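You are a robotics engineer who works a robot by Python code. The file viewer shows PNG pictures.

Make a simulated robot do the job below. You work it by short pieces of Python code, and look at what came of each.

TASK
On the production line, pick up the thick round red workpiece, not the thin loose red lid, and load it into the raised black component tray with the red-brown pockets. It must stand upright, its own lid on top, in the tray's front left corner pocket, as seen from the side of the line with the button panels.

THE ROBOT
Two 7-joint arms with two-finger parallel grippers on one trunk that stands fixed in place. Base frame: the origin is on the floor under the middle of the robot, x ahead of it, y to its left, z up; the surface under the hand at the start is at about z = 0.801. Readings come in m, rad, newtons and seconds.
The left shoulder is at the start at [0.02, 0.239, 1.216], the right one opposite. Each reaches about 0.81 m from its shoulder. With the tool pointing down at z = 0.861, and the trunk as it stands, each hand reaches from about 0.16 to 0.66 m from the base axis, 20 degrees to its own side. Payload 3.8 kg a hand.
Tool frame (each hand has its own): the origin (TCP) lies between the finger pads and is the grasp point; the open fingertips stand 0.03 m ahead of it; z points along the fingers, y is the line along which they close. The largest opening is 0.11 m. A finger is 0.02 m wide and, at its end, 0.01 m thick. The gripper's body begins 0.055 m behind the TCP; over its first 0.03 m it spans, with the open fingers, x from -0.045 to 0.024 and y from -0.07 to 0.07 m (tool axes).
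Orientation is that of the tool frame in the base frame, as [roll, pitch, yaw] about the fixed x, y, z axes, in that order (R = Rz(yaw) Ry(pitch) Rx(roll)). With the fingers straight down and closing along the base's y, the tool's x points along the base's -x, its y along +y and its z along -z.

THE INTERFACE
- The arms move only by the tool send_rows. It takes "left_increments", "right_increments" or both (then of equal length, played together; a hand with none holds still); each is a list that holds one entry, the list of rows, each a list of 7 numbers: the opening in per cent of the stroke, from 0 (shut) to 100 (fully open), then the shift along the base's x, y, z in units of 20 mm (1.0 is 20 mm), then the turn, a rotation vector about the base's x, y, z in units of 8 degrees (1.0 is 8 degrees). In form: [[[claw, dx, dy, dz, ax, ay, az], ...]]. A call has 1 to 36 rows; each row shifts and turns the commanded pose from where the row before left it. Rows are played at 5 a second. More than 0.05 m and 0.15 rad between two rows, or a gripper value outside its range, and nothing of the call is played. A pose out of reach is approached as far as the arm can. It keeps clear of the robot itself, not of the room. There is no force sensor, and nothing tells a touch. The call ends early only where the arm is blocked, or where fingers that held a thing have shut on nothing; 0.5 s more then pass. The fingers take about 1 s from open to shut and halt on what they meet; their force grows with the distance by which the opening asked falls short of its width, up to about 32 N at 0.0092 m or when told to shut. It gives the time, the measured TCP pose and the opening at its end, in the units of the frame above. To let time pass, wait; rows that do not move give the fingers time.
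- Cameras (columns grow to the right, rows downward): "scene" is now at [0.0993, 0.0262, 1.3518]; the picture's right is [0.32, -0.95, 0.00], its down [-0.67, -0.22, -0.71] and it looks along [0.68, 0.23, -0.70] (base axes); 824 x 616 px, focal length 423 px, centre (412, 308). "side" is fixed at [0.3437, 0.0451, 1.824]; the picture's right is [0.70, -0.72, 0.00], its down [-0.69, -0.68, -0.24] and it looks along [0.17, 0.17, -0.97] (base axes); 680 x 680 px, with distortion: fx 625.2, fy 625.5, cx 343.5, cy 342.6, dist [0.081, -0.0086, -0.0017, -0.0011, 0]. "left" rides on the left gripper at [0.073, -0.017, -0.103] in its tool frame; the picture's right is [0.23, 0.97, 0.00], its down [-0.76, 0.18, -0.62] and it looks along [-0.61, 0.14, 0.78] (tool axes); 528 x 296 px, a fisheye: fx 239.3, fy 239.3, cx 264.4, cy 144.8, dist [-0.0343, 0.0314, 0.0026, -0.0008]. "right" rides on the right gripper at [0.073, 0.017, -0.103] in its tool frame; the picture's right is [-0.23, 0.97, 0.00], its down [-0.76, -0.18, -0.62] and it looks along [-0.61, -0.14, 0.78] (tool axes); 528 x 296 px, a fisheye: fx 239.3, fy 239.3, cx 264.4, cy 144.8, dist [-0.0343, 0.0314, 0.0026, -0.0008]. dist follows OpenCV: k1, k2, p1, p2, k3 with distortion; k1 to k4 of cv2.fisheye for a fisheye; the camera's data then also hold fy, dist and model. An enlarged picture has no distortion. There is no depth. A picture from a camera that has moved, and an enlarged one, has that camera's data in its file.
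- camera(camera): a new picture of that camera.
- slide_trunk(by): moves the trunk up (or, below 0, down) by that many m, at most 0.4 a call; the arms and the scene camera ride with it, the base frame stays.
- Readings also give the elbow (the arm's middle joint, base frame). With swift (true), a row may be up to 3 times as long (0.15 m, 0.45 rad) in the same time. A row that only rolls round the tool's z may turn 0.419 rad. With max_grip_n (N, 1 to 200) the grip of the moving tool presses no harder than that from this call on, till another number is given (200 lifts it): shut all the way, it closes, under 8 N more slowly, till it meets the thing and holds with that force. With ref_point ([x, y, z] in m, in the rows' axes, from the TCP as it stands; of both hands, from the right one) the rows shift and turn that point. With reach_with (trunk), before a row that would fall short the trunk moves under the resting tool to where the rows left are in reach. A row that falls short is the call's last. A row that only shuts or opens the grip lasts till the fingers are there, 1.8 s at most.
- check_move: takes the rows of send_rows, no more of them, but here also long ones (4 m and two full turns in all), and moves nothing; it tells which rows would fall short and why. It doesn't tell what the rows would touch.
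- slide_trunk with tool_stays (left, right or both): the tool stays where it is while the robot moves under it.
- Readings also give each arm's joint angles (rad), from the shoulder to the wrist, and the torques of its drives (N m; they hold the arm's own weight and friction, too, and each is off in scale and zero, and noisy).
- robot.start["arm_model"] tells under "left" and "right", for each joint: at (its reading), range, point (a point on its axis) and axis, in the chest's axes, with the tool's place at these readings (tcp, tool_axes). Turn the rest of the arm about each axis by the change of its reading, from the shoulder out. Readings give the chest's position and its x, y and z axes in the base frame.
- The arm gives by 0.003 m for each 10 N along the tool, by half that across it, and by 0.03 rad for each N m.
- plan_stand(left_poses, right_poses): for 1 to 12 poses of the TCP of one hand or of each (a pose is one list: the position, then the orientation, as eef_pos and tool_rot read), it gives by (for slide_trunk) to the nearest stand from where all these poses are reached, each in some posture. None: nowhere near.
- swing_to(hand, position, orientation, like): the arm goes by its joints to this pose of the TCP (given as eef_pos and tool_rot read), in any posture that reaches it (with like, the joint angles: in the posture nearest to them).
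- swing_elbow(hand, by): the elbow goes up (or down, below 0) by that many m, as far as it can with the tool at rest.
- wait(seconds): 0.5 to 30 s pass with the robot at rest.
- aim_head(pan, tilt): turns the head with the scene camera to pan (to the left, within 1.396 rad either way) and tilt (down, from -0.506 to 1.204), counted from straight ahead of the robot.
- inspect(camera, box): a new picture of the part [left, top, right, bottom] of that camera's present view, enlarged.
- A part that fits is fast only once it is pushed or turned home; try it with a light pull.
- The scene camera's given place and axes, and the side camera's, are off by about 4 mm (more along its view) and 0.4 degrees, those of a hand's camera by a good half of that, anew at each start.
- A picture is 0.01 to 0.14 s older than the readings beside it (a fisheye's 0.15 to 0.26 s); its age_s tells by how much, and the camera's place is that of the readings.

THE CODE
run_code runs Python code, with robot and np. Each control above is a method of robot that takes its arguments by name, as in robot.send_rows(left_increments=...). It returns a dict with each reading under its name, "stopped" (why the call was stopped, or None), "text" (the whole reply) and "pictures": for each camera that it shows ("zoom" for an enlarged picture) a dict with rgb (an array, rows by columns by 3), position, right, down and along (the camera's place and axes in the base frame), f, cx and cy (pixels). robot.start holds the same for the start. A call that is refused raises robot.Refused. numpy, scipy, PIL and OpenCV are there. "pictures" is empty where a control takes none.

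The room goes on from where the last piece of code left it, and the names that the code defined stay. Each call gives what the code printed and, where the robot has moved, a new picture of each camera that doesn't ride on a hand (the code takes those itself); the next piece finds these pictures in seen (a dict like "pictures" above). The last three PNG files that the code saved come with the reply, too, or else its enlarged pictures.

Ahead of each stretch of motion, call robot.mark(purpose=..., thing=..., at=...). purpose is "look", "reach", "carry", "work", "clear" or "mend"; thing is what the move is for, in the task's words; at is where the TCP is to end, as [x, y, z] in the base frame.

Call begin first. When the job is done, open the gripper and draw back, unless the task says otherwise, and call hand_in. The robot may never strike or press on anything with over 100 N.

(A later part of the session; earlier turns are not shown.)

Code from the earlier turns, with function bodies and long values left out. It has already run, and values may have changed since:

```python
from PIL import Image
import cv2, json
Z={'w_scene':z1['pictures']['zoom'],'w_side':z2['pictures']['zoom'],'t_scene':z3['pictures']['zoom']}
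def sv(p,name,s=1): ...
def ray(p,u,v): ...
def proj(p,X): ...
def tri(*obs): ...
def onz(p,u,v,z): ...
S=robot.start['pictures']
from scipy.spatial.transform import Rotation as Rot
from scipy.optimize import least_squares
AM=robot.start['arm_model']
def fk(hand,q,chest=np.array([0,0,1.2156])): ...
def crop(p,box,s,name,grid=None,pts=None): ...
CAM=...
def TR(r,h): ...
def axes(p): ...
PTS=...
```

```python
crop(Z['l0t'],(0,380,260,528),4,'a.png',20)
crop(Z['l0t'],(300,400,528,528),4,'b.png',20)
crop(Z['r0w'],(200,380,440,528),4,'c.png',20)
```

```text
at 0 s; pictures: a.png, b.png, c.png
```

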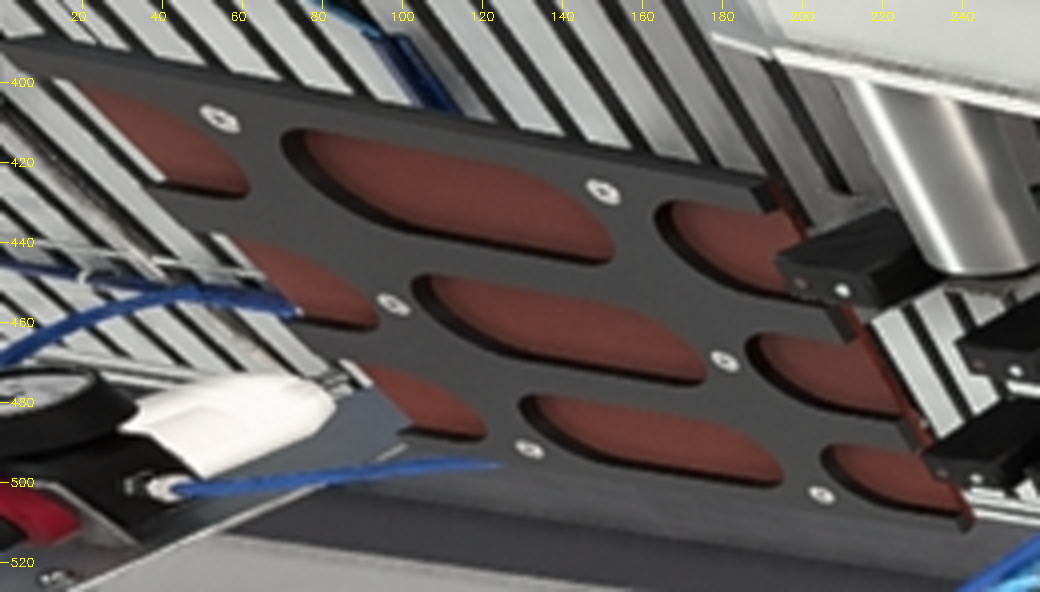

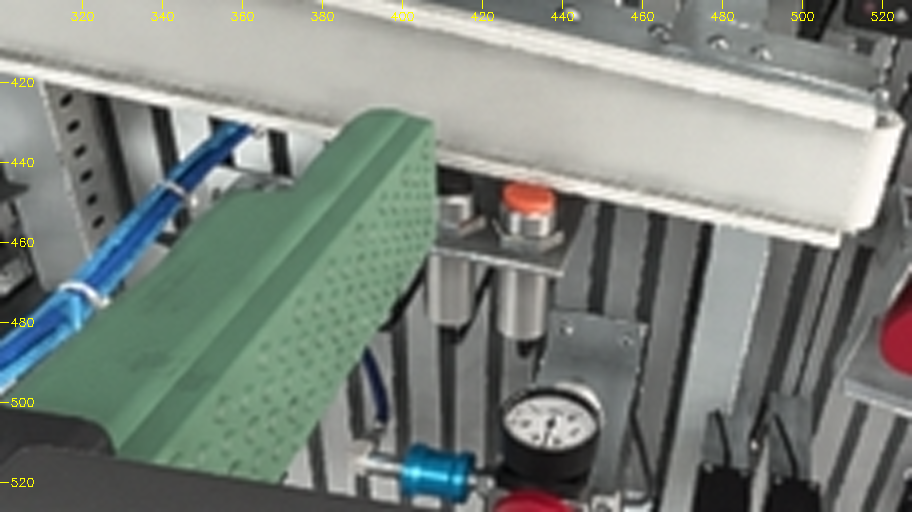

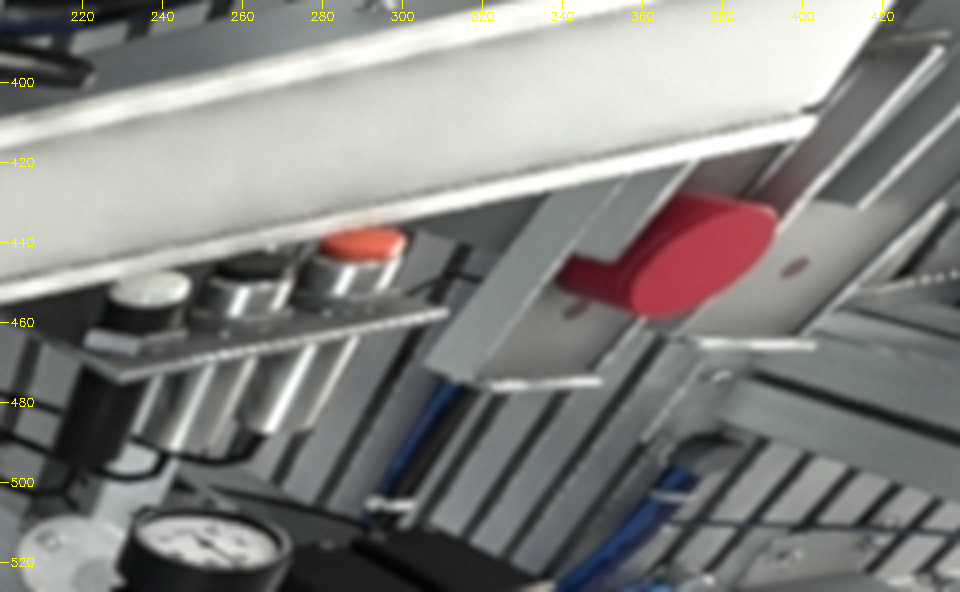

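```python
def c4(X,Y,l,t,s=4): return (l+(X+.5)/s-.5,t+(Y+.5)/s-.5)
for n,xy in dict(tFL=(602,190),tML=(724,361),tBL=(821,494),tFR=(220,118),tMR=(393,303),tBR=(529,449)).items(): PTS[n]['l0t']=c4(*xy,0,380)
del PTS['orange']
PTS['wtop']['r0w']=c4(702,261,200,380);PTS['dot2']['r0w']=c4(794,267,200,380)
PTS['dot1']={'w_side':(398.7,281),'r0w':c4(577,309,200,380)}
PTS['gauge']={'post':(188,410),'l0t':c4(551,425,300,400),'r0w':c4(205,543,200,380)}
GS={('left',-2):{'l0':(110.8,177.8),'lf_scene':(422,192)},('left',-1):{'l0':(180.8,194.3),'lf_scene':(343,179)},('left',1):{'l0':(358.3,217.8),'lf_scene':(155,150)},('left',2):{'l0':(406.8,220.3),'lf_scene':(82,138)}}
cams=['scene','side','left','right']
def corr(k,C):
    p=dict(Z[k]);c=C[CAM[k]];A=axes(p)
    U,_,Vt=np.linalg.svd(A);A=U@Vt
    A2=A@Rot.from_rotvec(c[3:]).as_matrix()
    p['position']=p['position']+A@c[:3];p['right'],p['down'],p['along']=A2.T
    return p
def BA(verbose=True,extra=None,nextra=0,x0extra=None):
    names=[n for n in PTS if len(PTS[n])>1]
    X0=np.array([tri(*[(Z[k],*uv) for k,uv in PTS[n].items()])[0] for n in names])
    def unpack(x):
        return {c:x[6*i:6*i+6] for i,c in enumerate(cams)},x[24:28],x[28:28+3*len(names)].reshape(-1,3),x[28+3*len(names):]
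    def res(x,show=False):
        C,g,X,e=unpack(x);P={k:corr(k,C) for k in CAM};r=[]
        for c in cams:
            s=1 if c in('scene','side') else .55
            r+=list(C[c][:3]/(np.array([.0025,.0025,.004])*s))+list(C[c][3:]/(np.radians(.3)*s))
        for n,Xi in zip(names,X):
            for k,uv in PTS[n].items():
                d=proj(P[k],Xi)[0]-uv;r+=list(d/.8)
                if show and np.abs(d).max()>1.5: print('  res',n,k,d.round(1))
        for (h,i),o in GS.items():
            t,R=TR(robot.start,h);Xi=t+R@np.array([g[0],np.sign(i)*g[abs(i)],g[3]])
            for k,uv in o.items():
                d=proj(P[k],Xi)[0]-uv;r+=list(d/(1.0 if CAM[k]==h else 3))
                if show: print('  g',h,i,k,d.round(1))
        if extra: r+=list(extra(P,e,show))
        return np.array(r)
    x0=np.r_[np.zeros(24),[.024,.03,.055,-.06],X0.ravel(),x0extra if nextra else []]
    s=least_squares(res,x0,x_scale=.001,loss='soft_l1',f_scale=2)
    C,g,X,e=unpack(s.x);res(s.x,verbose)
    if verbose:
        for c in cams: print(c,(C[c][:3]*1000).round(1),np.degrees(C[c][3:]).round(2))
        print(g.round(4),e.round(4))
        for n,Xi in zip(names,X): print(n,Xi.round(4))
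    return C,dict(zip(names,X)),{k:corr(k,C) for k in CAM}
C,W,P=BA()
```

```text
g left -2 l0 [0.  0.1]
  g left -2 lf_scene [ 0.9 -0.8]
  g left -1 l0 [-0.  0.]
  g left -1 lf_scene [-0.4 -0.2]
  g left 1 l0 [-0.   0.1]
  g left 1 lf_scene [-0.5 -0.2]
  g left 2 l0 [-0.4 -0.4]
  g left 2 lf_scene [-1.4  0.4]
scene [-0.7  1.1  0.9] [-0.24 -0.19  0.21]
side [ 1.1 -1.2  1. ] [ 0.12 -0.07  0.6 ]
left [-0.1 -0.9  1.8] [-0.07 -0.04 -0.11]
right [-0.2  0.9 -3.6] [-0.05  0.09 -0.05]
[ 0.0235  0.0252  0.0459 -0.0652] []
dot2 [0.5853 0.5557 0.8723]
Rstep [0.5589 0.4731 0.8874]
Lstep [0.5667 0.5177 0.8873]
farL [0.6122 0.5068 0.8813]
farR [0.6054 0.4682 0.882 ]
Rfar [0.6041 0.4656 0.8751]
Lnear [0.5102 0.5278 0.887 ]
Rnear [0.5026 0.4832 0.887 ]
ss1 [0.5311 0.4762 0.8678]
ss2 [0.5305 0.5452 0.8668]
bs [0.5528 0.4748 0.8076]
c2step [0.558  0.5398 0.8868]
colscrew [0.6772 0.6563 0.8072]
wtop [0.5618 0.4914 0.8953]
tFL [ 0.5801 -0.0588  0.9094]
tML [ 0.6504 -0.0588  0.9089]
tBL [ 0.7214 -0.0592  0.9081]
tFR [ 0.5802 -0.1664  0.9087]
tMR [ 0.6504 -0.1665  0.9085]
tBR [ 0.7209 -0.1666  0.9082]
bluesq [0.608  0.2565 1.1492]
bscrew1 [0.6389 0.3974 1.1694]
bscrew3 [0.6388 0.5652 1.1699]
dot1 [0.5849 0.4913 0.8728]
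gauge [0.6138 0.344  0.9293]
at 0 s; pictures: none, as the robot has not moved
```

```python
def add(k,cam,p): Z[k]=p;CAM[k]=cam;P[k]=corr(k,C)
add('p_scene','scene',robot.inspect(camera='scene',box=[510,260,646,362])['pictures']['zoom'])
add('p_side','side',robot.inspect(camera='side',box=[460,350,572,462])['pictures']['zoom'])
add('p_r','right',robot.inspect(camera='right',box=[225,105,305,185])['pictures']['zoom'])
```

```text
at 0 s; pictures: 017_zoom.png, 018_zoom.png, 019_zoom.png
```

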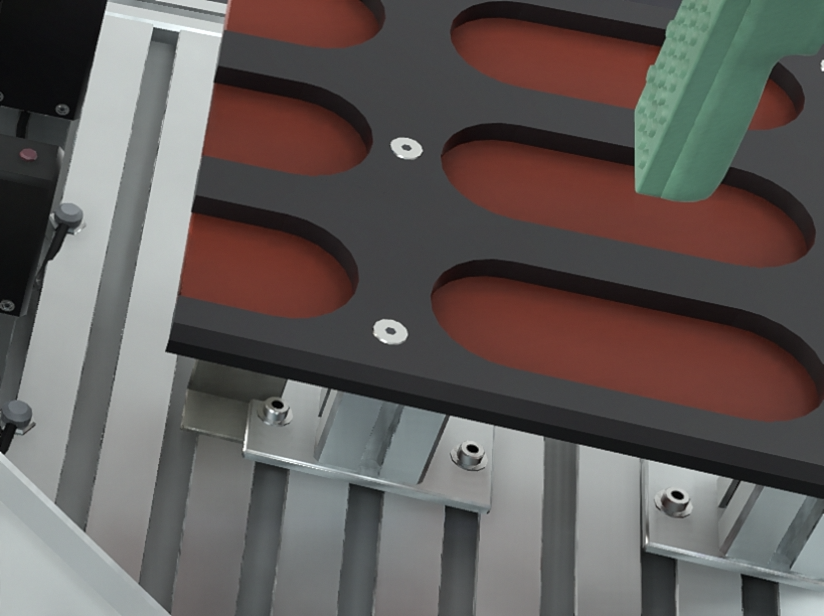

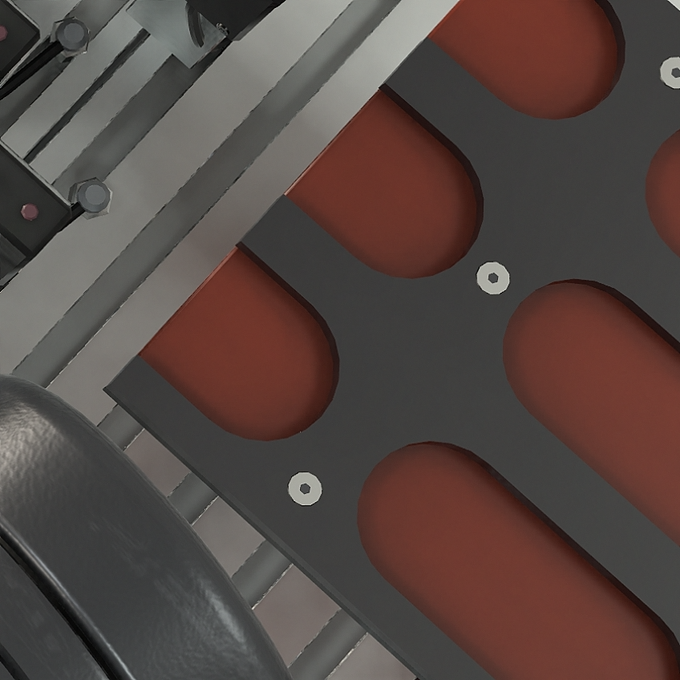

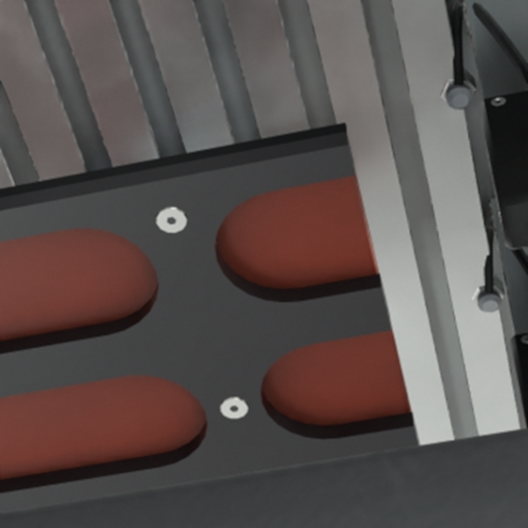

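```python
def ortho(p,x0,x1,y0,y1,z,res=.0001):
    xs=np.arange(x1,x0,-res);ys=np.arange(y1,y0,-res)
    XX,YY=np.meshgrid(xs,ys,indexing='ij')
    uv=proj(p,np.stack([XX.ravel(),YY.ravel(),np.full(XX.size,z)],1)).reshape(len(xs),len(ys),2).astype(np.float32)
    im=cv2.remap(p['rgb'],uv[...,0],uv[...,1],cv2.INTER_LINEAR)
    im=np.clip(255*(im/255.)**.7,0,255).astype(np.uint8)
    for x in np.arange(np.ceil(x0*100)/100,x1,.01):
        Y=int(round((x1-x)/res));cv2.line(im,(0,Y),(im.shape[1],Y),(0,200,200),1);cv2.putText(im,'%.2f'%x,(0,Y-2),0,.4,(255,255,0),1)
    for y in np.arange(np.ceil(y0*100)/100,y1,.01):
        X=int(round((y1-y)/res));cv2.line(im,(X,0),(X,im.shape[0]),(0,200,200),1);cv2.putText(im,'%.2f'%y,(X+2,12),0,.4,(255,255,0),1)
    return im
Image.fromarray(np.hstack([ortho(P[k],.565,.625,-.065,-.005,.9088) for k in('p_scene','p_side','p_r')])).save('a.png')
Image.fromarray(np.hstack([ortho(P[k],.535,.59,.465,.52,.8950) for k in('w_scene','w_side','l0z')])).save('b.png')
print(onz(P['p_scene'],194,196,.9088),[onz(P['p_scene'],191,212,z) for z in(.9048,.9038,.9028)])
print('sensor near tray',tri((P['p_scene'],28,154),(P['p_side'],30,211),(P['r0z'],342,245)))
```

```text
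[ 0.6148 -0.0088  0.9088] [array([ 0.6131, -0.0091,  0.9048]), array([ 0.6142, -0.0092,  0.9038]), array([ 0.6154, -0.0092,  0.9028])]
sensor near tray (array([0.5764, 0.0332, 0.9439]), [0.0001, 0.0, 0.0001])
at 0 s; pictures: a.png, b.png
```

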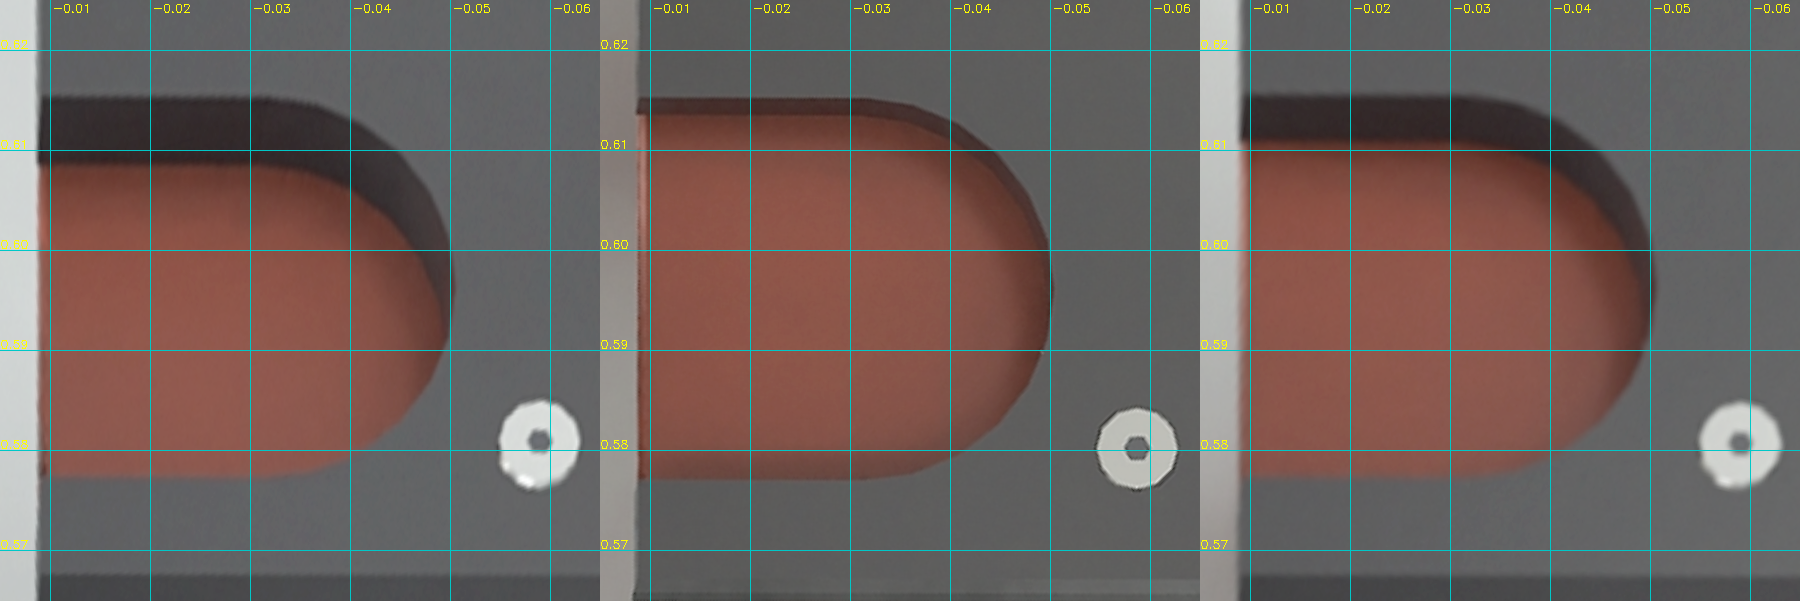

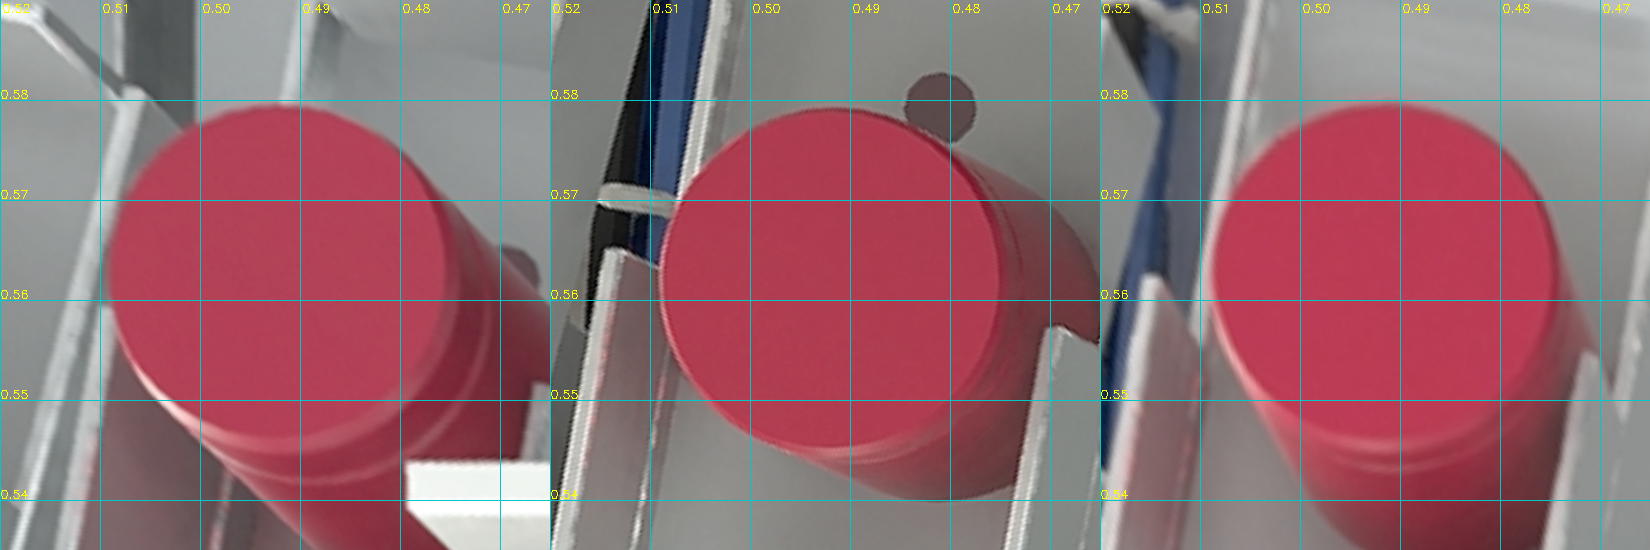

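```python
add('side0','side',S['side']);add('scene0','scene',S['scene'])
def circ(c,a,r,n=40):
    a=np.array(a)/np.linalg.norm(a);u=np.cross(a,[.3,.2,.9]);u/=np.linalg.norm(u);v=np.cross(a,u)
    t=np.linspace(0,2*np.pi,n,endpoint=False);return c+r*(np.outer(np.cos(t),u)+np.outer(np.sin(t),v))
pts=[]
for h in('left','right'):
    c=np.array(AM[h]['point'][5])+[0,0,1.2156];a=np.array(AM[h]['axis'][5])
    for s in(-.045,.045): pts+=list(proj(P['side0'],circ(c+a*s,a,.04)))
crop(P['side0'],(0,60,260,300),3.5,'a.png',pts=pts);crop(P['side0'],(330,380,590,620),3.5,'b.png',pts=pts)
R0=np.diag([-1.,1,-1])
def Rt(yaw,lean): return Rot.from_euler('z',yaw,degrees=True).as_matrix()@Rot.from_euler('y',-lean,degrees=True).as_matrix()@R0
def eul(R): return list(Rot.from_matrix(R).as_euler('xyz'))
for lean in(12,15,18,22):
    Rg=Rt(65,lean);Rp=Rt(0,lean)
    g=np.array([.5625,.4918,.889])-.024*Rg[:,2];pl=np.array([.5962,-.03,.9195])-.024*Rp[:,2]
    print(lean,Rg[:,2].round(3),g.round(3),pl.round(3),robot.plan_stand(left_poses=[list(g)+eul(Rg),list(pl)+eul(Rp),list(pl+[0,0,.05])+eul(Rp)])['text'])
add('f_scene','scene',robot.inspect(camera='scene',box=[260,260,530,430])['pictures']['zoom'])
add('f_side','side',robot.inspect(camera='side',box=[220,270,440,490])['pictures']['zoom'])
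Image.fromarray(np.hstack([np.pad(Z['f_scene']['rgb'],((0,64),(0,0),(0,0))),Z['f_side']['rgb']])).save('c.png')
```

```text
12 [ 0.088  0.188 -0.978] [0.56  0.487 0.912] [ 0.591 -0.03   0.943] by: None
15 [ 0.109  0.235 -0.966] [0.56  0.486 0.912] [ 0.59  -0.03   0.943] by: None
18 [ 0.131  0.28  -0.951] [0.559 0.485 0.912] [ 0.589 -0.03   0.942] by: None
22 [ 0.158  0.34  -0.927] [0.559 0.484 0.911] [ 0.587 -0.03   0.942] by: None
at 0 s; pictures: scene, side, a.png, b.png, c.png
```

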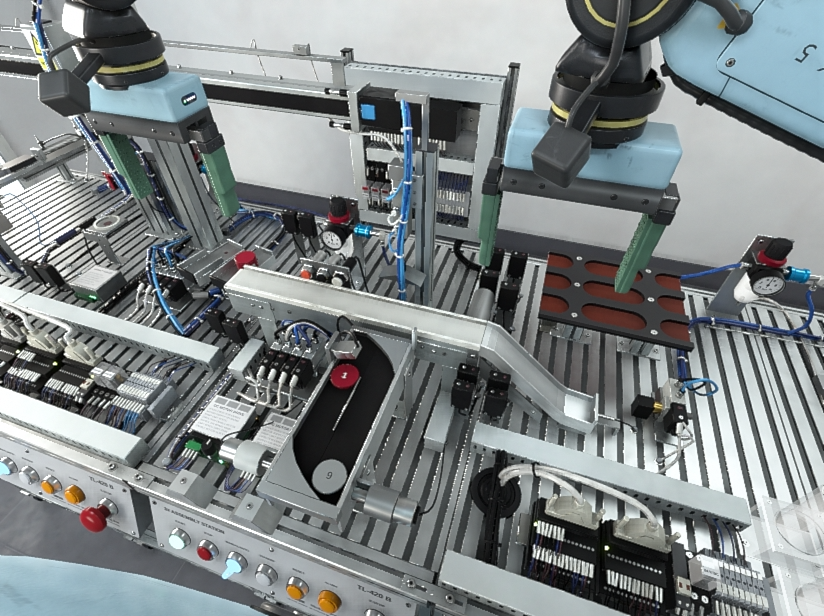

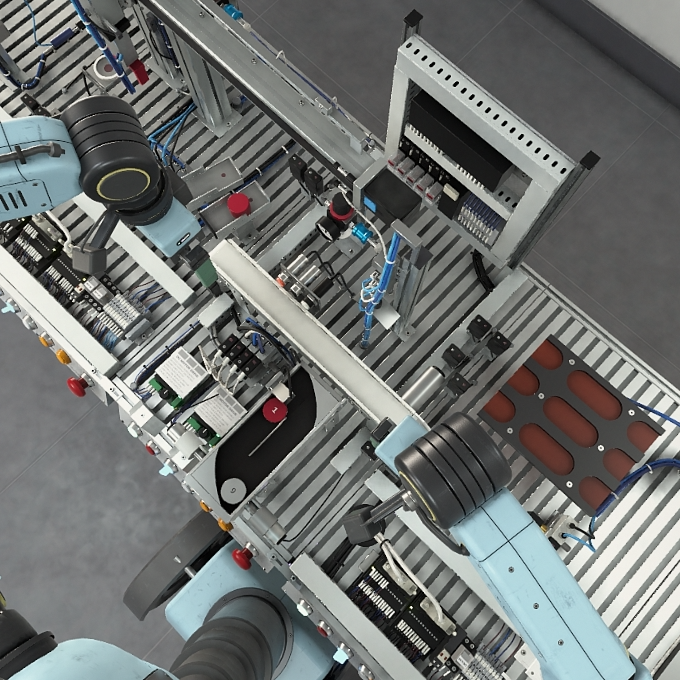

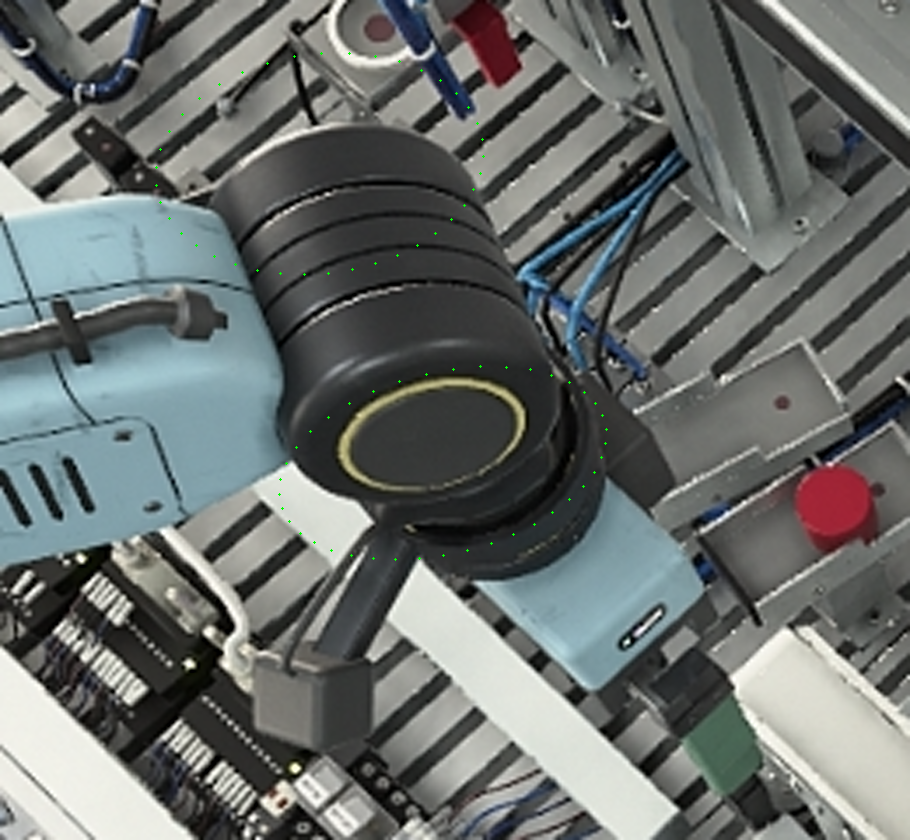

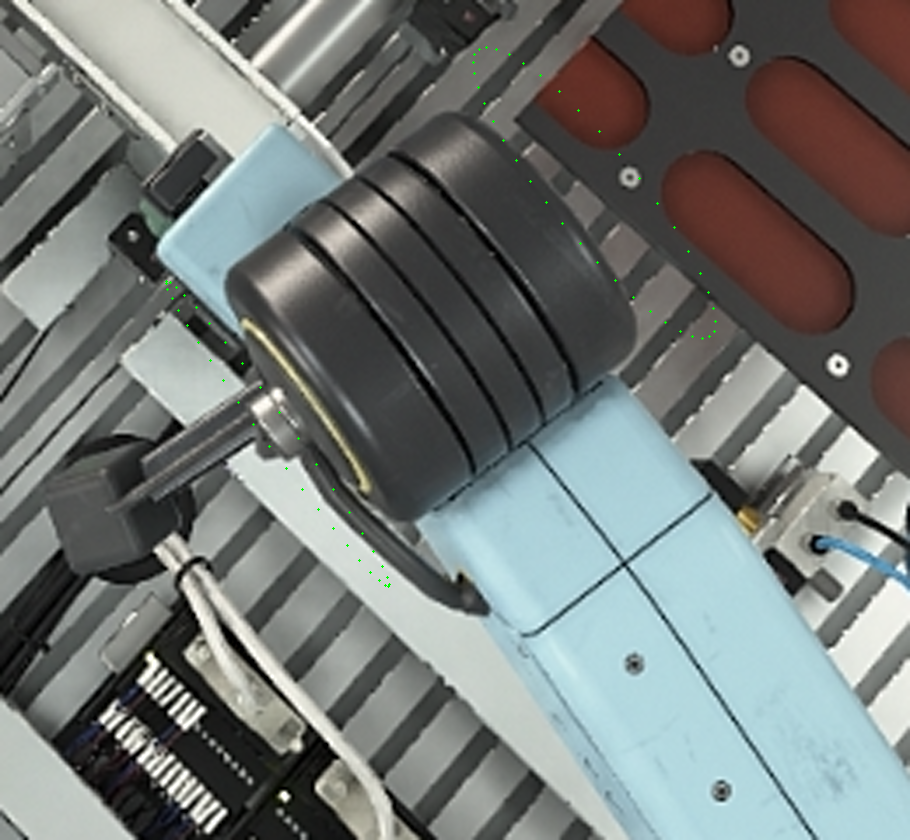

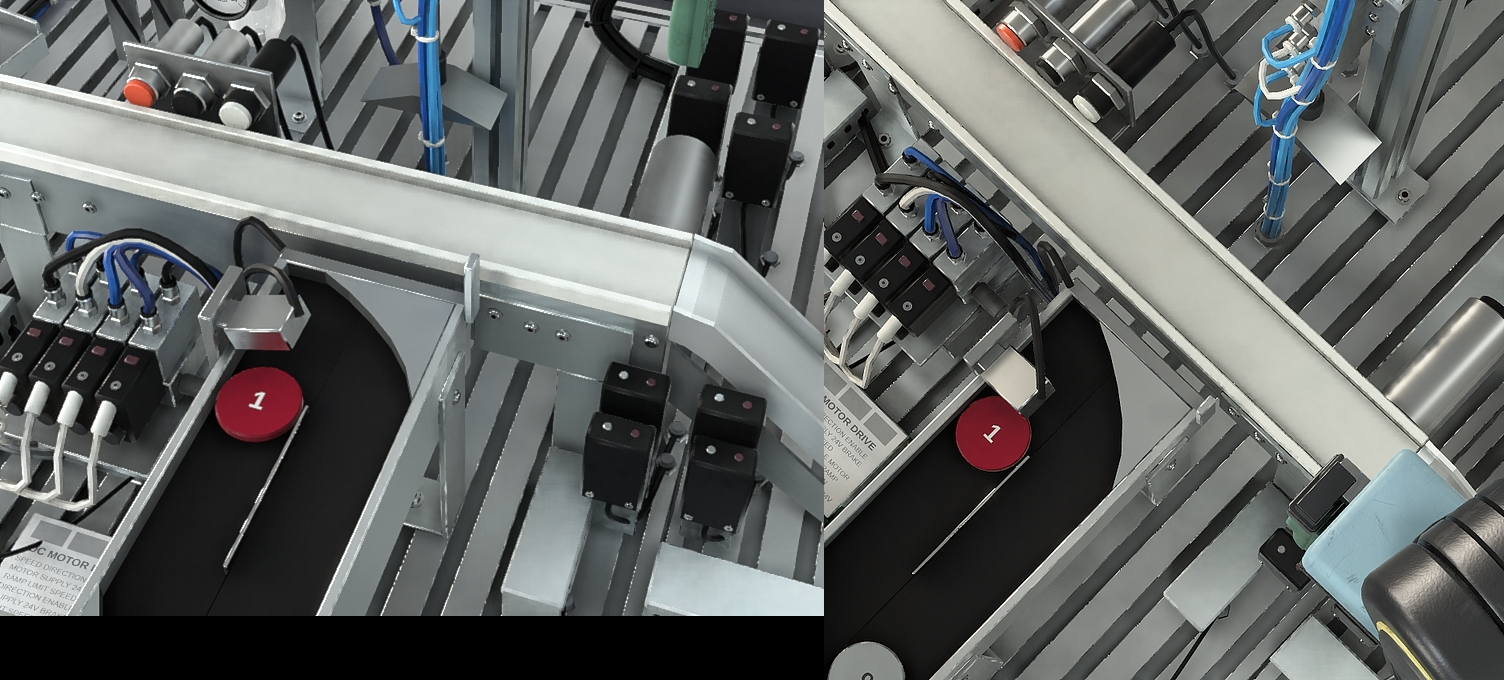

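```python
rp=[.36,-.32,1.13]+eul(R0)
for lean in(12,15,18,22,26,30):
    Rg=Rt(65,lean);Rp=Rt(0,lean);Rp2=Rt(-20,lean)
    g=np.array([.5625,.4918,.889])-.024*Rg[:,2];pl=np.array([.5962,-.03,.9195])-.024*Rp[:,2]
    print(lean,[robot.plan_stand(left_poses=[p])['text'] for p in (list(g)+eul(Rg),list(pl)+eul(Rp),list(pl)+eul(Rp2))],robot.plan_stand(left_poses=[list(pl)+eul(Rp)],right_poses=[rp])['text'])
print(tri((P['f_scene'],472,258),(P['f_side'],1205-824,403)),tri((P['f_scene'],262,313),(P['f_side'],1012-824,375)),tri((P['f_scene'],694,236),(P['f_side'],1424-824,443)),tri((P['f_scene'],270,73),(P['f_side'],1131-824,90)))
```

```text
12 ['by: -0.1', 'by: None', 'by: None'] by: None
15 ['by: -0.1', 'by: None', 'by: -0.2'] by: None
18 ['by: -0.1', 'by: None', 'by: -0.2'] by: None
22 ['by: -0.1', 'by: None', 'by: -0.2'] by: None
26 ['by: -0.1', 'by: 0.1', 'by: 0.1'] by: 0.1
30 ['by: -0.1', 'by: 0.0', 'by: 0.1'] by: 0.0
(array([0.4404, 0.1401, 0.9568]), [0.0005, 0.0005]) (array([0.3898, 0.2127, 0.9518]), [0.0008, 0.0008]) (array([0.498 , 0.0568, 0.9397]), [0.0005, 0.0005]) (array([0.5229, 0.268 , 0.958 ]), [0.0004, 0.0004])
at 0 s; pictures: scene, side
```

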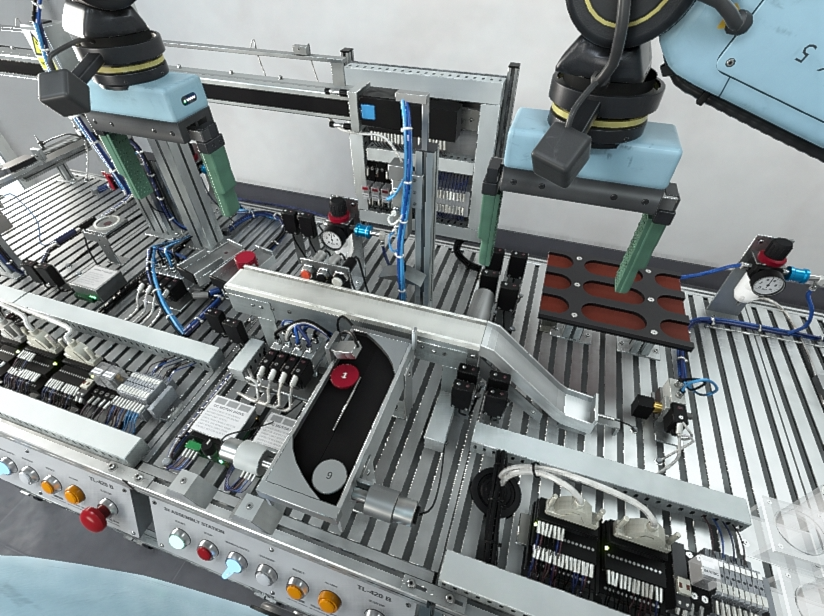

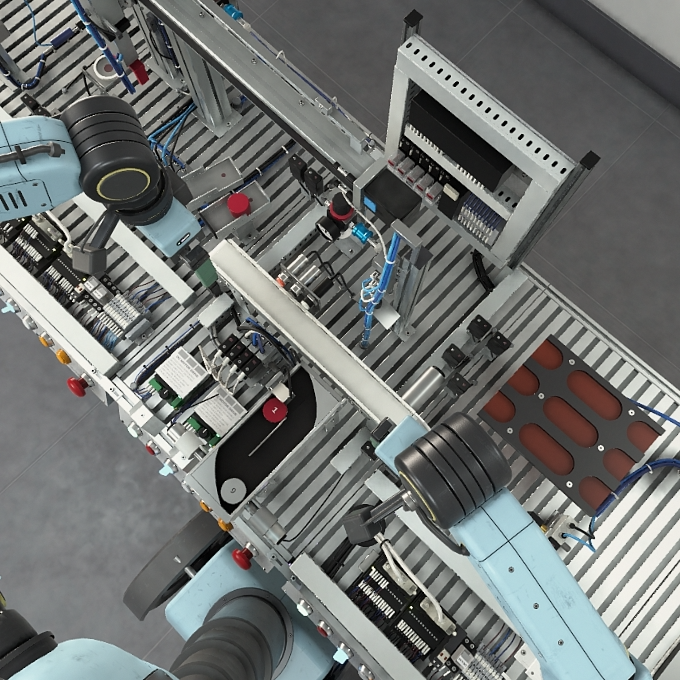

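```python
lo,hi=np.array(AM['left']['range']).T
_m=AM['left'];_p=np.array(_m['point']);_a=np.array(_m['axis']);_a/=np.linalg.norm(_a,axis=1)[:,None];_at=np.array(_m['at'])
_K=[np.array([[0,-a[2],a[1]],[a[2],0,-a[0]],[-a[1],a[0],0]]) for a in _a]
def fkl(q,cz=1.2156):
    R=np.eye(3);t=np.array([0,0,cz]);pts=[];ax=[]
    for i in range(7):
        pts.append(R@_p[i]+t);ax.append(R@_a[i]);d=q[i]-_at[i]
        Ri=np.eye(3)+np.sin(d)*_K[i]+(1-np.cos(d))*_K[i]@_K[i]
        t=R@(_p[i]-Ri@_p[i])+t;R=R@Ri
    return R@np.array(_m['tcp'])+t,R@np.array(_m['tool_axes']).T,np.array(pts),np.array(ax)
def ik(p,R,q0,cz=1.2156,it=80,w=.0):
    q=np.array(q0,float)
    for k in range(it):
        t,Rq,pts,ax=fkl(q,cz)
        e=np.r_[p-t,.3*cv2.Rodrigues(R@Rq.T)[0].ravel()]
        if np.linalg.norm(e)<1e-4 and (w==0 or k>it-20): break
        J=np.vstack([np.cross(ax,t-pts).T,.3*ax.T])
        Jp=J.T@np.linalg.inv(J@J.T+1e-4*np.eye(6))
        g=(1/(q-lo+.05)**2-1/(hi-q+.05)**2)*w*(k<it-20)
        dq=Jp@e+(np.eye(7)-np.linalg.pinv(J)@J)@np.clip(g,-.3,.3)
        q=np.clip(q+dq*min(1,.4/np.abs(dq).max()),lo,hi)
    return q,np.linalg.norm(e)
for q4 in(.035,.2,.4,.6,.8,1.0):
    q=_at.copy();q[3]=q4;pts=fkl(q)[2];print(q4,np.linalg.norm(pts[5]-pts[1]).round(4))
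rng=np.random.default_rng(0)
for cz in(1.2156,1.12):
  for lean in(15,20,25):
    for yaw in(0,-25):
        R=Rt(yaw,lean);p=np.array([.5962,-.03,.9195])-.024*R[:,2];out=[]
        for s in range(12):
            q,e=ik(p,R,rng.uniform(lo,hi),cz,w=.02)
            if e<5e-4: out.append((np.minimum(q-lo,hi-q).min().round(2),tuple(q.round(1)),tuple(fkl(q,cz)[2][3].round(2))))
        print(cz,lean,yaw)
        for o in sorted(set(out),reverse=True)[:3]: print('   ',o[0],np.array(o[1]),np.array(o[2]))
```

```text
0.035 0.6209
0.2 0.6228
0.4 0.6194
0.6 0.6098
0.8 0.5942
1.0 0.5726
1.2156 15 0
    0.32 [ 1.4 -0.1 -1.5  0.8  1.2 -1.3  0.9] [0.33 0.18 1.15]
    0.32 [ 1.4 -0.1 -1.7  0.8 -1.8  1.3 -2.2] [0.34 0.18 1.17]
1.2156 15 -25
    0.37 [ 1.3 -0.  -1.3  0.9  1.1 -1.3  0.4] [0.33 0.2  1.14]
    0.36 [ 1.5 -0.  -1.7  0.9 -1.7  1.2 -2.6] [0.34 0.2  1.18]
    0.35 [ 1.5 -0.  -1.7  0.9 -1.7  1.2 -2.6] [0.34 0.2  1.17]
1.2156 20 0
1.2156 20 -25
    0.46 [ 1.4  0.1 -1.5  1.   1.2 -1.2  0.6] [0.34 0.23 1.15]
    0.45 [ 1.5  0.1 -1.7  1.  -1.8  1.1 -2.5] [0.34 0.23 1.17]
1.2156 25 0
    0.41 [ 1.5  0.  -1.7  1.1 -2.   1.2 -1.9] [0.34 0.21 1.17]
    0.41 [ 1.5  0.  -1.8  1.1 -2.   1.2 -1.9] [0.34 0.21 1.18]
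    0.41 [ 1.3  0.  -1.5  1.1  1.  -1.3  1.1] [0.33 0.21 1.14]
1.2156 25 -25
    0.51 [ 1.5  0.1 -1.8  1.1 -1.9  1.  -2.4] [0.34 0.24 1.18]
    0.51 [ 1.3  0.1 -1.5  1.1  1.1 -1.2  0.6] [0.33 0.25 1.14]
    0.5 [ 1.2  0.1 -1.3  1.1  0.9 -1.2  0.6] [0.33 0.24 1.11]
1.12 15 0
    0.34 [ 1.6 -0.1 -1.7  0.9 -1.6  1.4 -2.2] [0.34 0.19 1.14]
    0.34 [ 1.5 -0.1 -1.4  0.9  1.2 -1.5  0.9] [0.34 0.19 1.11]
    0.34 [ 1.5 -0.1 -1.5  0.9  1.3 -1.5  0.9] [0.34 0.19 1.11]
1.12 15 -25
    0.41 [ 1.6  0.  -1.5  0.9  1.4 -1.4  0.5] [0.34 0.21 1.12]
    0.41 [ 1.5  0.  -1.4  0.9  1.3 -1.4  0.5] [0.34 0.21 1.11]
    0.41 [ 1.5  0.  -1.5  0.9  1.4 -1.4  0.5] [0.34 0.21 1.11]
1.12 20 0
    0.4 [ 1.6 -0.  -1.6  1.   1.3 -1.4  1. ] [0.34 0.21 1.12]
    0.4 [ 1.5 -0.  -1.5  1.   1.2 -1.4  1. ] [0.34 0.21 1.11]
    0.39 [ 1.7 -0.  -1.7  1.  -1.7  1.3 -2.1] [0.34 0.21 1.14]
1.12 20 -25
    0.48 [ 1.5  0.1 -1.4  1.1  1.3 -1.4  0.6] [0.34 0.23 1.1 ]
    0.47 [ 1.5  0.1 -1.4  1.1  1.2 -1.4  0.6] [0.34 0.23 1.09]
    0.46 [ 1.6  0.1 -1.7  1.1 -1.7  1.2 -2.5] [0.34 0.23 1.14]
1.12 25 0
    0.44 [ 1.6  0.  -1.6  1.1  1.2 -1.4  1.1] [0.34 0.22 1.12]
    0.43 [ 1.7  0.  -1.7  1.1 -1.8  1.3 -2. ] [0.34 0.22 1.14]
    0.43 [ 1.6  0.  -1.7  1.1 -1.9  1.3 -2. ] [0.34 0.22 1.14]
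1.12 25 -25
    0.54 [ 1.6  0.1 -1.7  1.2 -1.8  1.1 -2.4] [0.34 0.25 1.13]
    0.53 [ 1.6  0.1 -1.7  1.2 -1.7  1.1 -2.4] [0.34 0.25 1.14]
    0.53 [ 1.6  0.1 -1.7  1.2 -1.8  1.1 -2.4] [0.34 0.25 1.13]
at 0 s; pictures: none, as the robot has not moved
```

```python
def row(claw,p0,R0_,p1,R1):
    return [float(claw)]+[float(v) for v in (np.array(p1)-p0)/.02]+[float(v) for v in Rot.from_matrix(R1@R0_.T).as_rotvec()/np.radians(8)]
def rows_of(p0,R0_,seq):
    out=[]
    for c,p,R in seq: out.append(row(c,p0,R0_,p,R));p0,R0_=np.array(p),R
    return out
pL,RL=TR(robot.start,'left');pR,RR=TR(robot.start,'right')
for lean,yawp in((15,0),(15,-25),(20,0),(20,-25),(24,-25)):
    Rg=Rt(65,lean);Rp=Rt(yawp,lean)
    g=np.array([.5625,.4918,.889])-.024*Rg[:,2];pl=np.array([.5962,-.03,.9195])-.024*Rp[:,2]
    seq=[(50,g+[0,0,.07],Rg),(50,g,Rg),(30,g+[0,0,.1],Rg),(30,[.44,.3,1.03],Rt(25,lean)),(30,[.44,.08,1.03],Rp),(30,pl+[0,0,.05],Rp),(30,pl,Rp)]
    L=rows_of(pL,RL,seq);Rr=rows_of(pR,RR,[(100,[.38,-.33,1.13],RR)]*len(seq))
    r=robot.check_move(left_increments=[L],right_increments=[Rr]);print(lean,yawp,r['text'])
print(r)
```

```text
15 0 left hand would fall short: row 2, 5, 6, 7 (row 2: joint 1, 2 at its end (1 is at the shoulder); short by 0.048 m and 0.0 rad; the last pose is in reach with the trunk moved by 0.05 m; with reach_with the robot looks for a place from which the rows are in reach)
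15 -25 left hand would fall short: row 2, 5, 6, 7 (row 2: joint 1, 2 at its end (1 is at the shoulder); short by 0.048 m and 0.0 rad; the last pose is in reach with the trunk moved by 0.05 m; with reach_with the robot looks for a place from which the rows are in reach)
20 0 left hand would fall short: row 2, 5, 6, 7 (row 2: joint 1, 2 at its end (1 is at the shoulder); short by 0.042 m and 0.0 rad; the last pose is in reach with the trunk moved by 0.05 m; with reach_with the robot looks for a place from which the rows are in reach)
20 -25 left hand would fall short: row 2, 5, 6, 7 (row 2: joint 1, 2 at its end (1 is at the shoulder); short by 0.042 m and 0.0 rad; the last pose is in reach with the trunk moved by -0.15 m; with reach_with the robot looks for a place from which the rows are in reach)
24 -25 left hand would fall short: row 2, 5, 6, 7 (row 2: joint 1, 2 at its end (1 is at the shoulder); short by 0.036 m and 0.0 rad; the last pose is in reach with the trunk moved by 0.05 m; with reach_with the robot looks for a place from which the rows are in reach)
{'stopped': None, 'text': 'left hand would fall short: row 2, 5, 6, 7 (row 2: joint 1, 2 at its end (1 is at the shoulder); short by 0.036 m and 0.0 rad; the last pose is in reach with the trunk moved by 0.05 m; with reach_with the robot looks for a place from which the rows are in reach)', 'left hand would fall short': 'row 2, 5, 6, 7 (row 2: joint 1, 2 at its end (1 is at the shoulder); short by 0.036 m and 0.0 rad; the last pose is in reach with the trunk moved by 0.05 m; with reach_with the robot looks for a place from which the rows are in reach)', 'pictures': {}}
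at 0 s; pictures: scene, side
```

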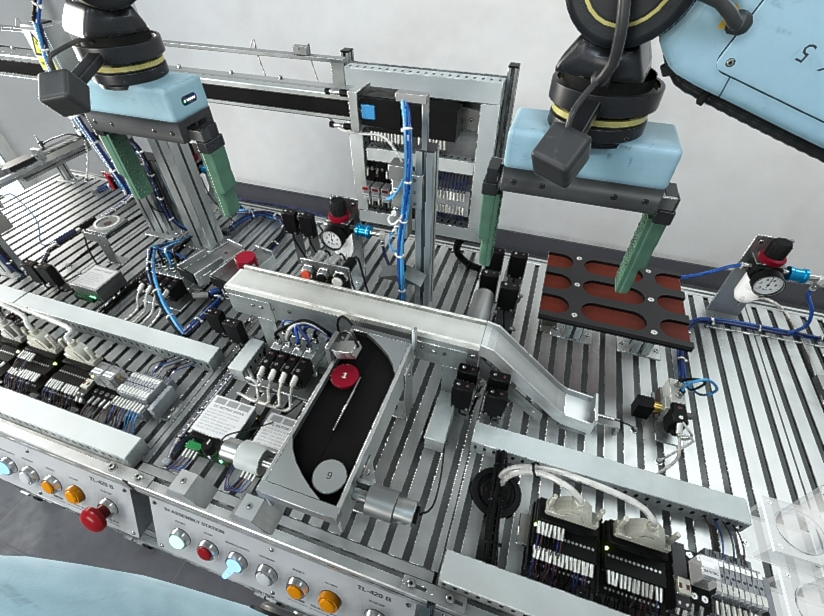

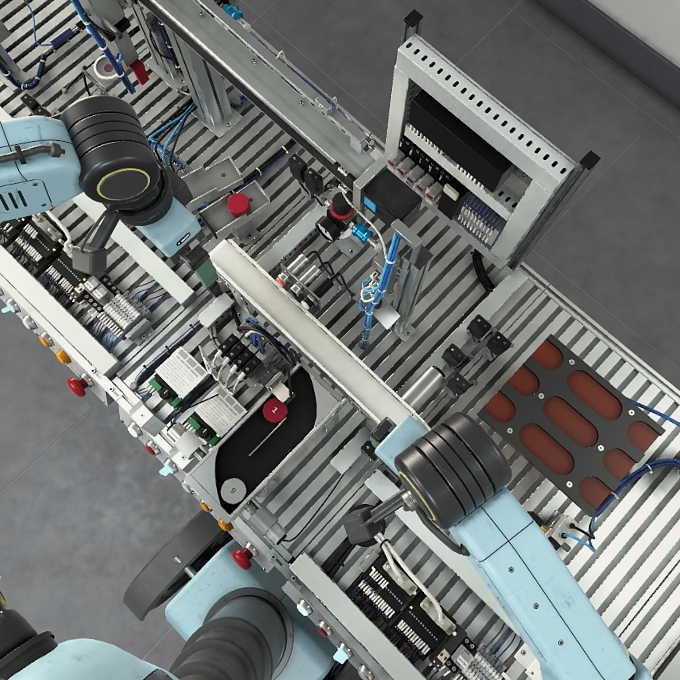

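```python
print('carriage red',tri((P['g_scene'],160,337),(P['g_side'],92,160)),'hose end',tri((P['g_scene'],207,382),(P['g_side'],84,225)),'gauge ring',tri((P['g_scene'],163,445),(P['g_side'],25,167)))
LEAN=17;Rg=Rt(65,LEAN)
q0=np.array(robot.start['left_joint angles'])
pre=np.array([.52,.48,1.03])
for like in([1.5,.9,-1.6,1.3,1.4,-1.4,1.],[1.9,.9,-1.9,1.3,1.6,-1.4,1.],[1.2,.9,-1.3,1.3,1.2,-1.4,1.]):
    q1,e=ik(pre,Rg,like);print(q1.round(2),e)
    for s in np.linspace(0,1,11):
        t,R,pts,_=fkl(q0+s*(q1-q0));print('  ',round(s,1),'tcp',t.round(3),'z',R[:,2].round(2),'wrist',pts[5].round(2),'elbow',pts[3].round(2))
```

```text
carriage red (array([0.5736, 0.7135, 1.0105]), [0.0162, 0.0162]) hose end (array([0.5557, 0.6884, 0.9867]), [0.001, 0.001]) gauge ring (array([0.5855, 0.8331, 0.8818]), [0.0005, 0.0005])
[ 1.59  1.05 -1.61  1.4   1.29 -1.52  1.49] 8.498538097307149e-06
   0.0 tcp [0.42  0.406 1.127] z [ 0. -0. -1.] wrist [0.42 0.41 1.32] elbow [0.14 0.49 1.38]
   0.1 tcp [0.401 0.481 1.134] z [ 0.06  0.02 -1.  ] wrist [0.39 0.48 1.32] elbow [0.1  0.52 1.36]
   0.2 tcp [0.376 0.539 1.123] z [ 0.09  0.02 -1.  ] wrist [0.36 0.53 1.31] elbow [0.06 0.54 1.34]
   0.3 tcp [0.356 0.575 1.096] z [ 0.11 -0.   -0.99] wrist [0.34 0.58 1.29] elbow [0.04 0.55 1.3 ]
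   0.4 tcp [0.348 0.59  1.06 ] z [ 0.1  -0.04 -0.99] wrist [0.33 0.6  1.25] elbow [0.03 0.56 1.26]
   0.5 tcp [0.355 0.587 1.023] z [ 0.09 -0.07 -0.99] wrist [0.34 0.6  1.21] elbow [0.04 0.56 1.23]
   0.6 tcp [0.375 0.571 0.994] z [ 0.08 -0.08 -0.99] wrist [0.36 0.59 1.18] elbow [0.06 0.56 1.2 ]
   0.7 tcp [0.406 0.546 0.977] z [ 0.06 -0.06 -1.  ] wrist [0.39 0.56 1.17] elbow [0.1  0.55 1.18]
   0.8 tcp [0.443 0.519 0.976] z [ 0.06  0.   -1.  ] wrist [0.43 0.52 1.17] elbow [0.13 0.54 1.18]
   0.9 tcp [0.482 0.496 0.993] z [ 0.08  0.11 -0.99] wrist [0.47 0.47 1.18] elbow [0.17 0.52 1.19]
   1.0 tcp [0.52 0.48 1.03] z [ 0.12  0.26 -0.96] wrist [0.5  0.43 1.21] elbow [0.21 0.5  1.22]
[ 1.85  1.01 -2.01  1.4   1.45 -1.38  1.52] 1.652568945097755e-05
   0.0 tcp [0.42  0.406 1.127] z [ 0. -0. -1.] wrist [0.42 0.41 1.32] elbow [0.14 0.49 1.38]
   0.1 tcp [0.397 0.486 1.132] z [ 0.06  0.01 -1.  ] wrist [0.39 0.48 1.32] elbow [0.09 0.52 1.36]
   0.2 tcp [0.369 0.543 1.115] z [ 0.1  -0.01 -1.  ] wrist [0.35 0.55 1.3 ] elbow [0.05 0.54 1.33]
   0.3 tcp [0.349 0.574 1.08 ] z [ 0.11 -0.06 -0.99] wrist [0.33 0.59 1.27] elbow [0.03 0.55 1.3 ]
   0.4 tcp [0.344 0.581 1.037] z [ 0.11 -0.12 -0.99] wrist [0.32 0.6  1.22] elbow [0.03 0.56 1.26]
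   0.5 tcp [0.356 0.568 0.997] z [ 0.1  -0.16 -0.98] wrist [0.34 0.6  1.18] elbow [0.04 0.56 1.22]
   0.6 tcp [0.381 0.543 0.967] z [ 0.08 -0.18 -0.98] wrist [0.37 0.58 1.15] elbow [0.07 0.56 1.2 ]
   0.7 tcp [0.414 0.514 0.954] z [ 0.05 -0.15 -0.99] wrist [0.4  0.54 1.14] elbow [0.11 0.55 1.18]
   0.8 tcp [0.45  0.489 0.959] z [ 0.05 -0.06 -1.  ] wrist [0.44 0.5  1.15] elbow [0.15 0.54 1.19]
   0.9 tcp [0.487 0.477 0.984] z [ 0.07  0.08 -0.99] wrist [0.47 0.46 1.17] elbow [0.18 0.52 1.22]
   1.0 tcp [0.52 0.48 1.03] z [ 0.12  0.26 -0.96] wrist [0.5  0.43 1.21] elbow [0.21 0.5  1.26]
[ 1.35  1.03 -1.25  1.4   1.14 -1.65  1.45] 1.3912042506694794e-05
   0.0 tcp [0.42  0.406 1.127] z [ 0. -0. -1.] wrist [0.42 0.41 1.32] elbow [0.14 0.49 1.38]
   0.1 tcp [0.404 0.478 1.135] z [ 0.06  0.03 -1.  ] wrist [0.39 0.47 1.33] elbow [0.1  0.52 1.36]
   0.2 tcp [0.382 0.534 1.128] z [ 0.09  0.04 -0.99] wrist [0.36 0.53 1.32] elbow [0.07 0.54 1.34]
   0.3 tcp [0.363 0.573 1.106] z [ 0.1   0.04 -0.99] wrist [0.34 0.57 1.29] elbow [0.05 0.55 1.3 ]
   0.4 tcp [0.354 0.593 1.075] z [ 0.1   0.02 -0.99] wrist [0.33 0.59 1.26] elbow [0.04 0.56 1.26]
   0.5 tcp [0.358 0.597 1.041] z [ 0.09 -0.   -1.  ] wrist [0.34 0.6  1.23] elbow [0.04 0.56 1.23]
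   0.6 tcp [0.375 0.586 1.012] z [ 0.08 -0.01 -1.  ] wrist [0.36 0.59 1.2 ] elbow [0.06 0.56 1.2 ]
   0.7 tcp [0.404 0.565 0.993] z [ 0.06  0.01 -1.  ] wrist [0.39 0.56 1.18] elbow [0.09 0.55 1.17]
   0.8 tcp [0.44  0.537 0.988] z [ 0.06  0.06 -1.  ] wrist [0.43 0.53 1.18] elbow [0.13 0.54 1.16]
   0.9 tcp [0.48  0.508 1.   ] z [ 0.08  0.14 -0.99] wrist [0.46 0.48 1.19] elbow [0.17 0.52 1.17]
   1.0 tcp [0.52 0.48 1.03] z [ 0.12  0.26 -0.96] wrist [0.5  0.43 1.21] elbow [0.21 0.5  1.18]
at 0 s; pictures: none, as the robot has not moved
```

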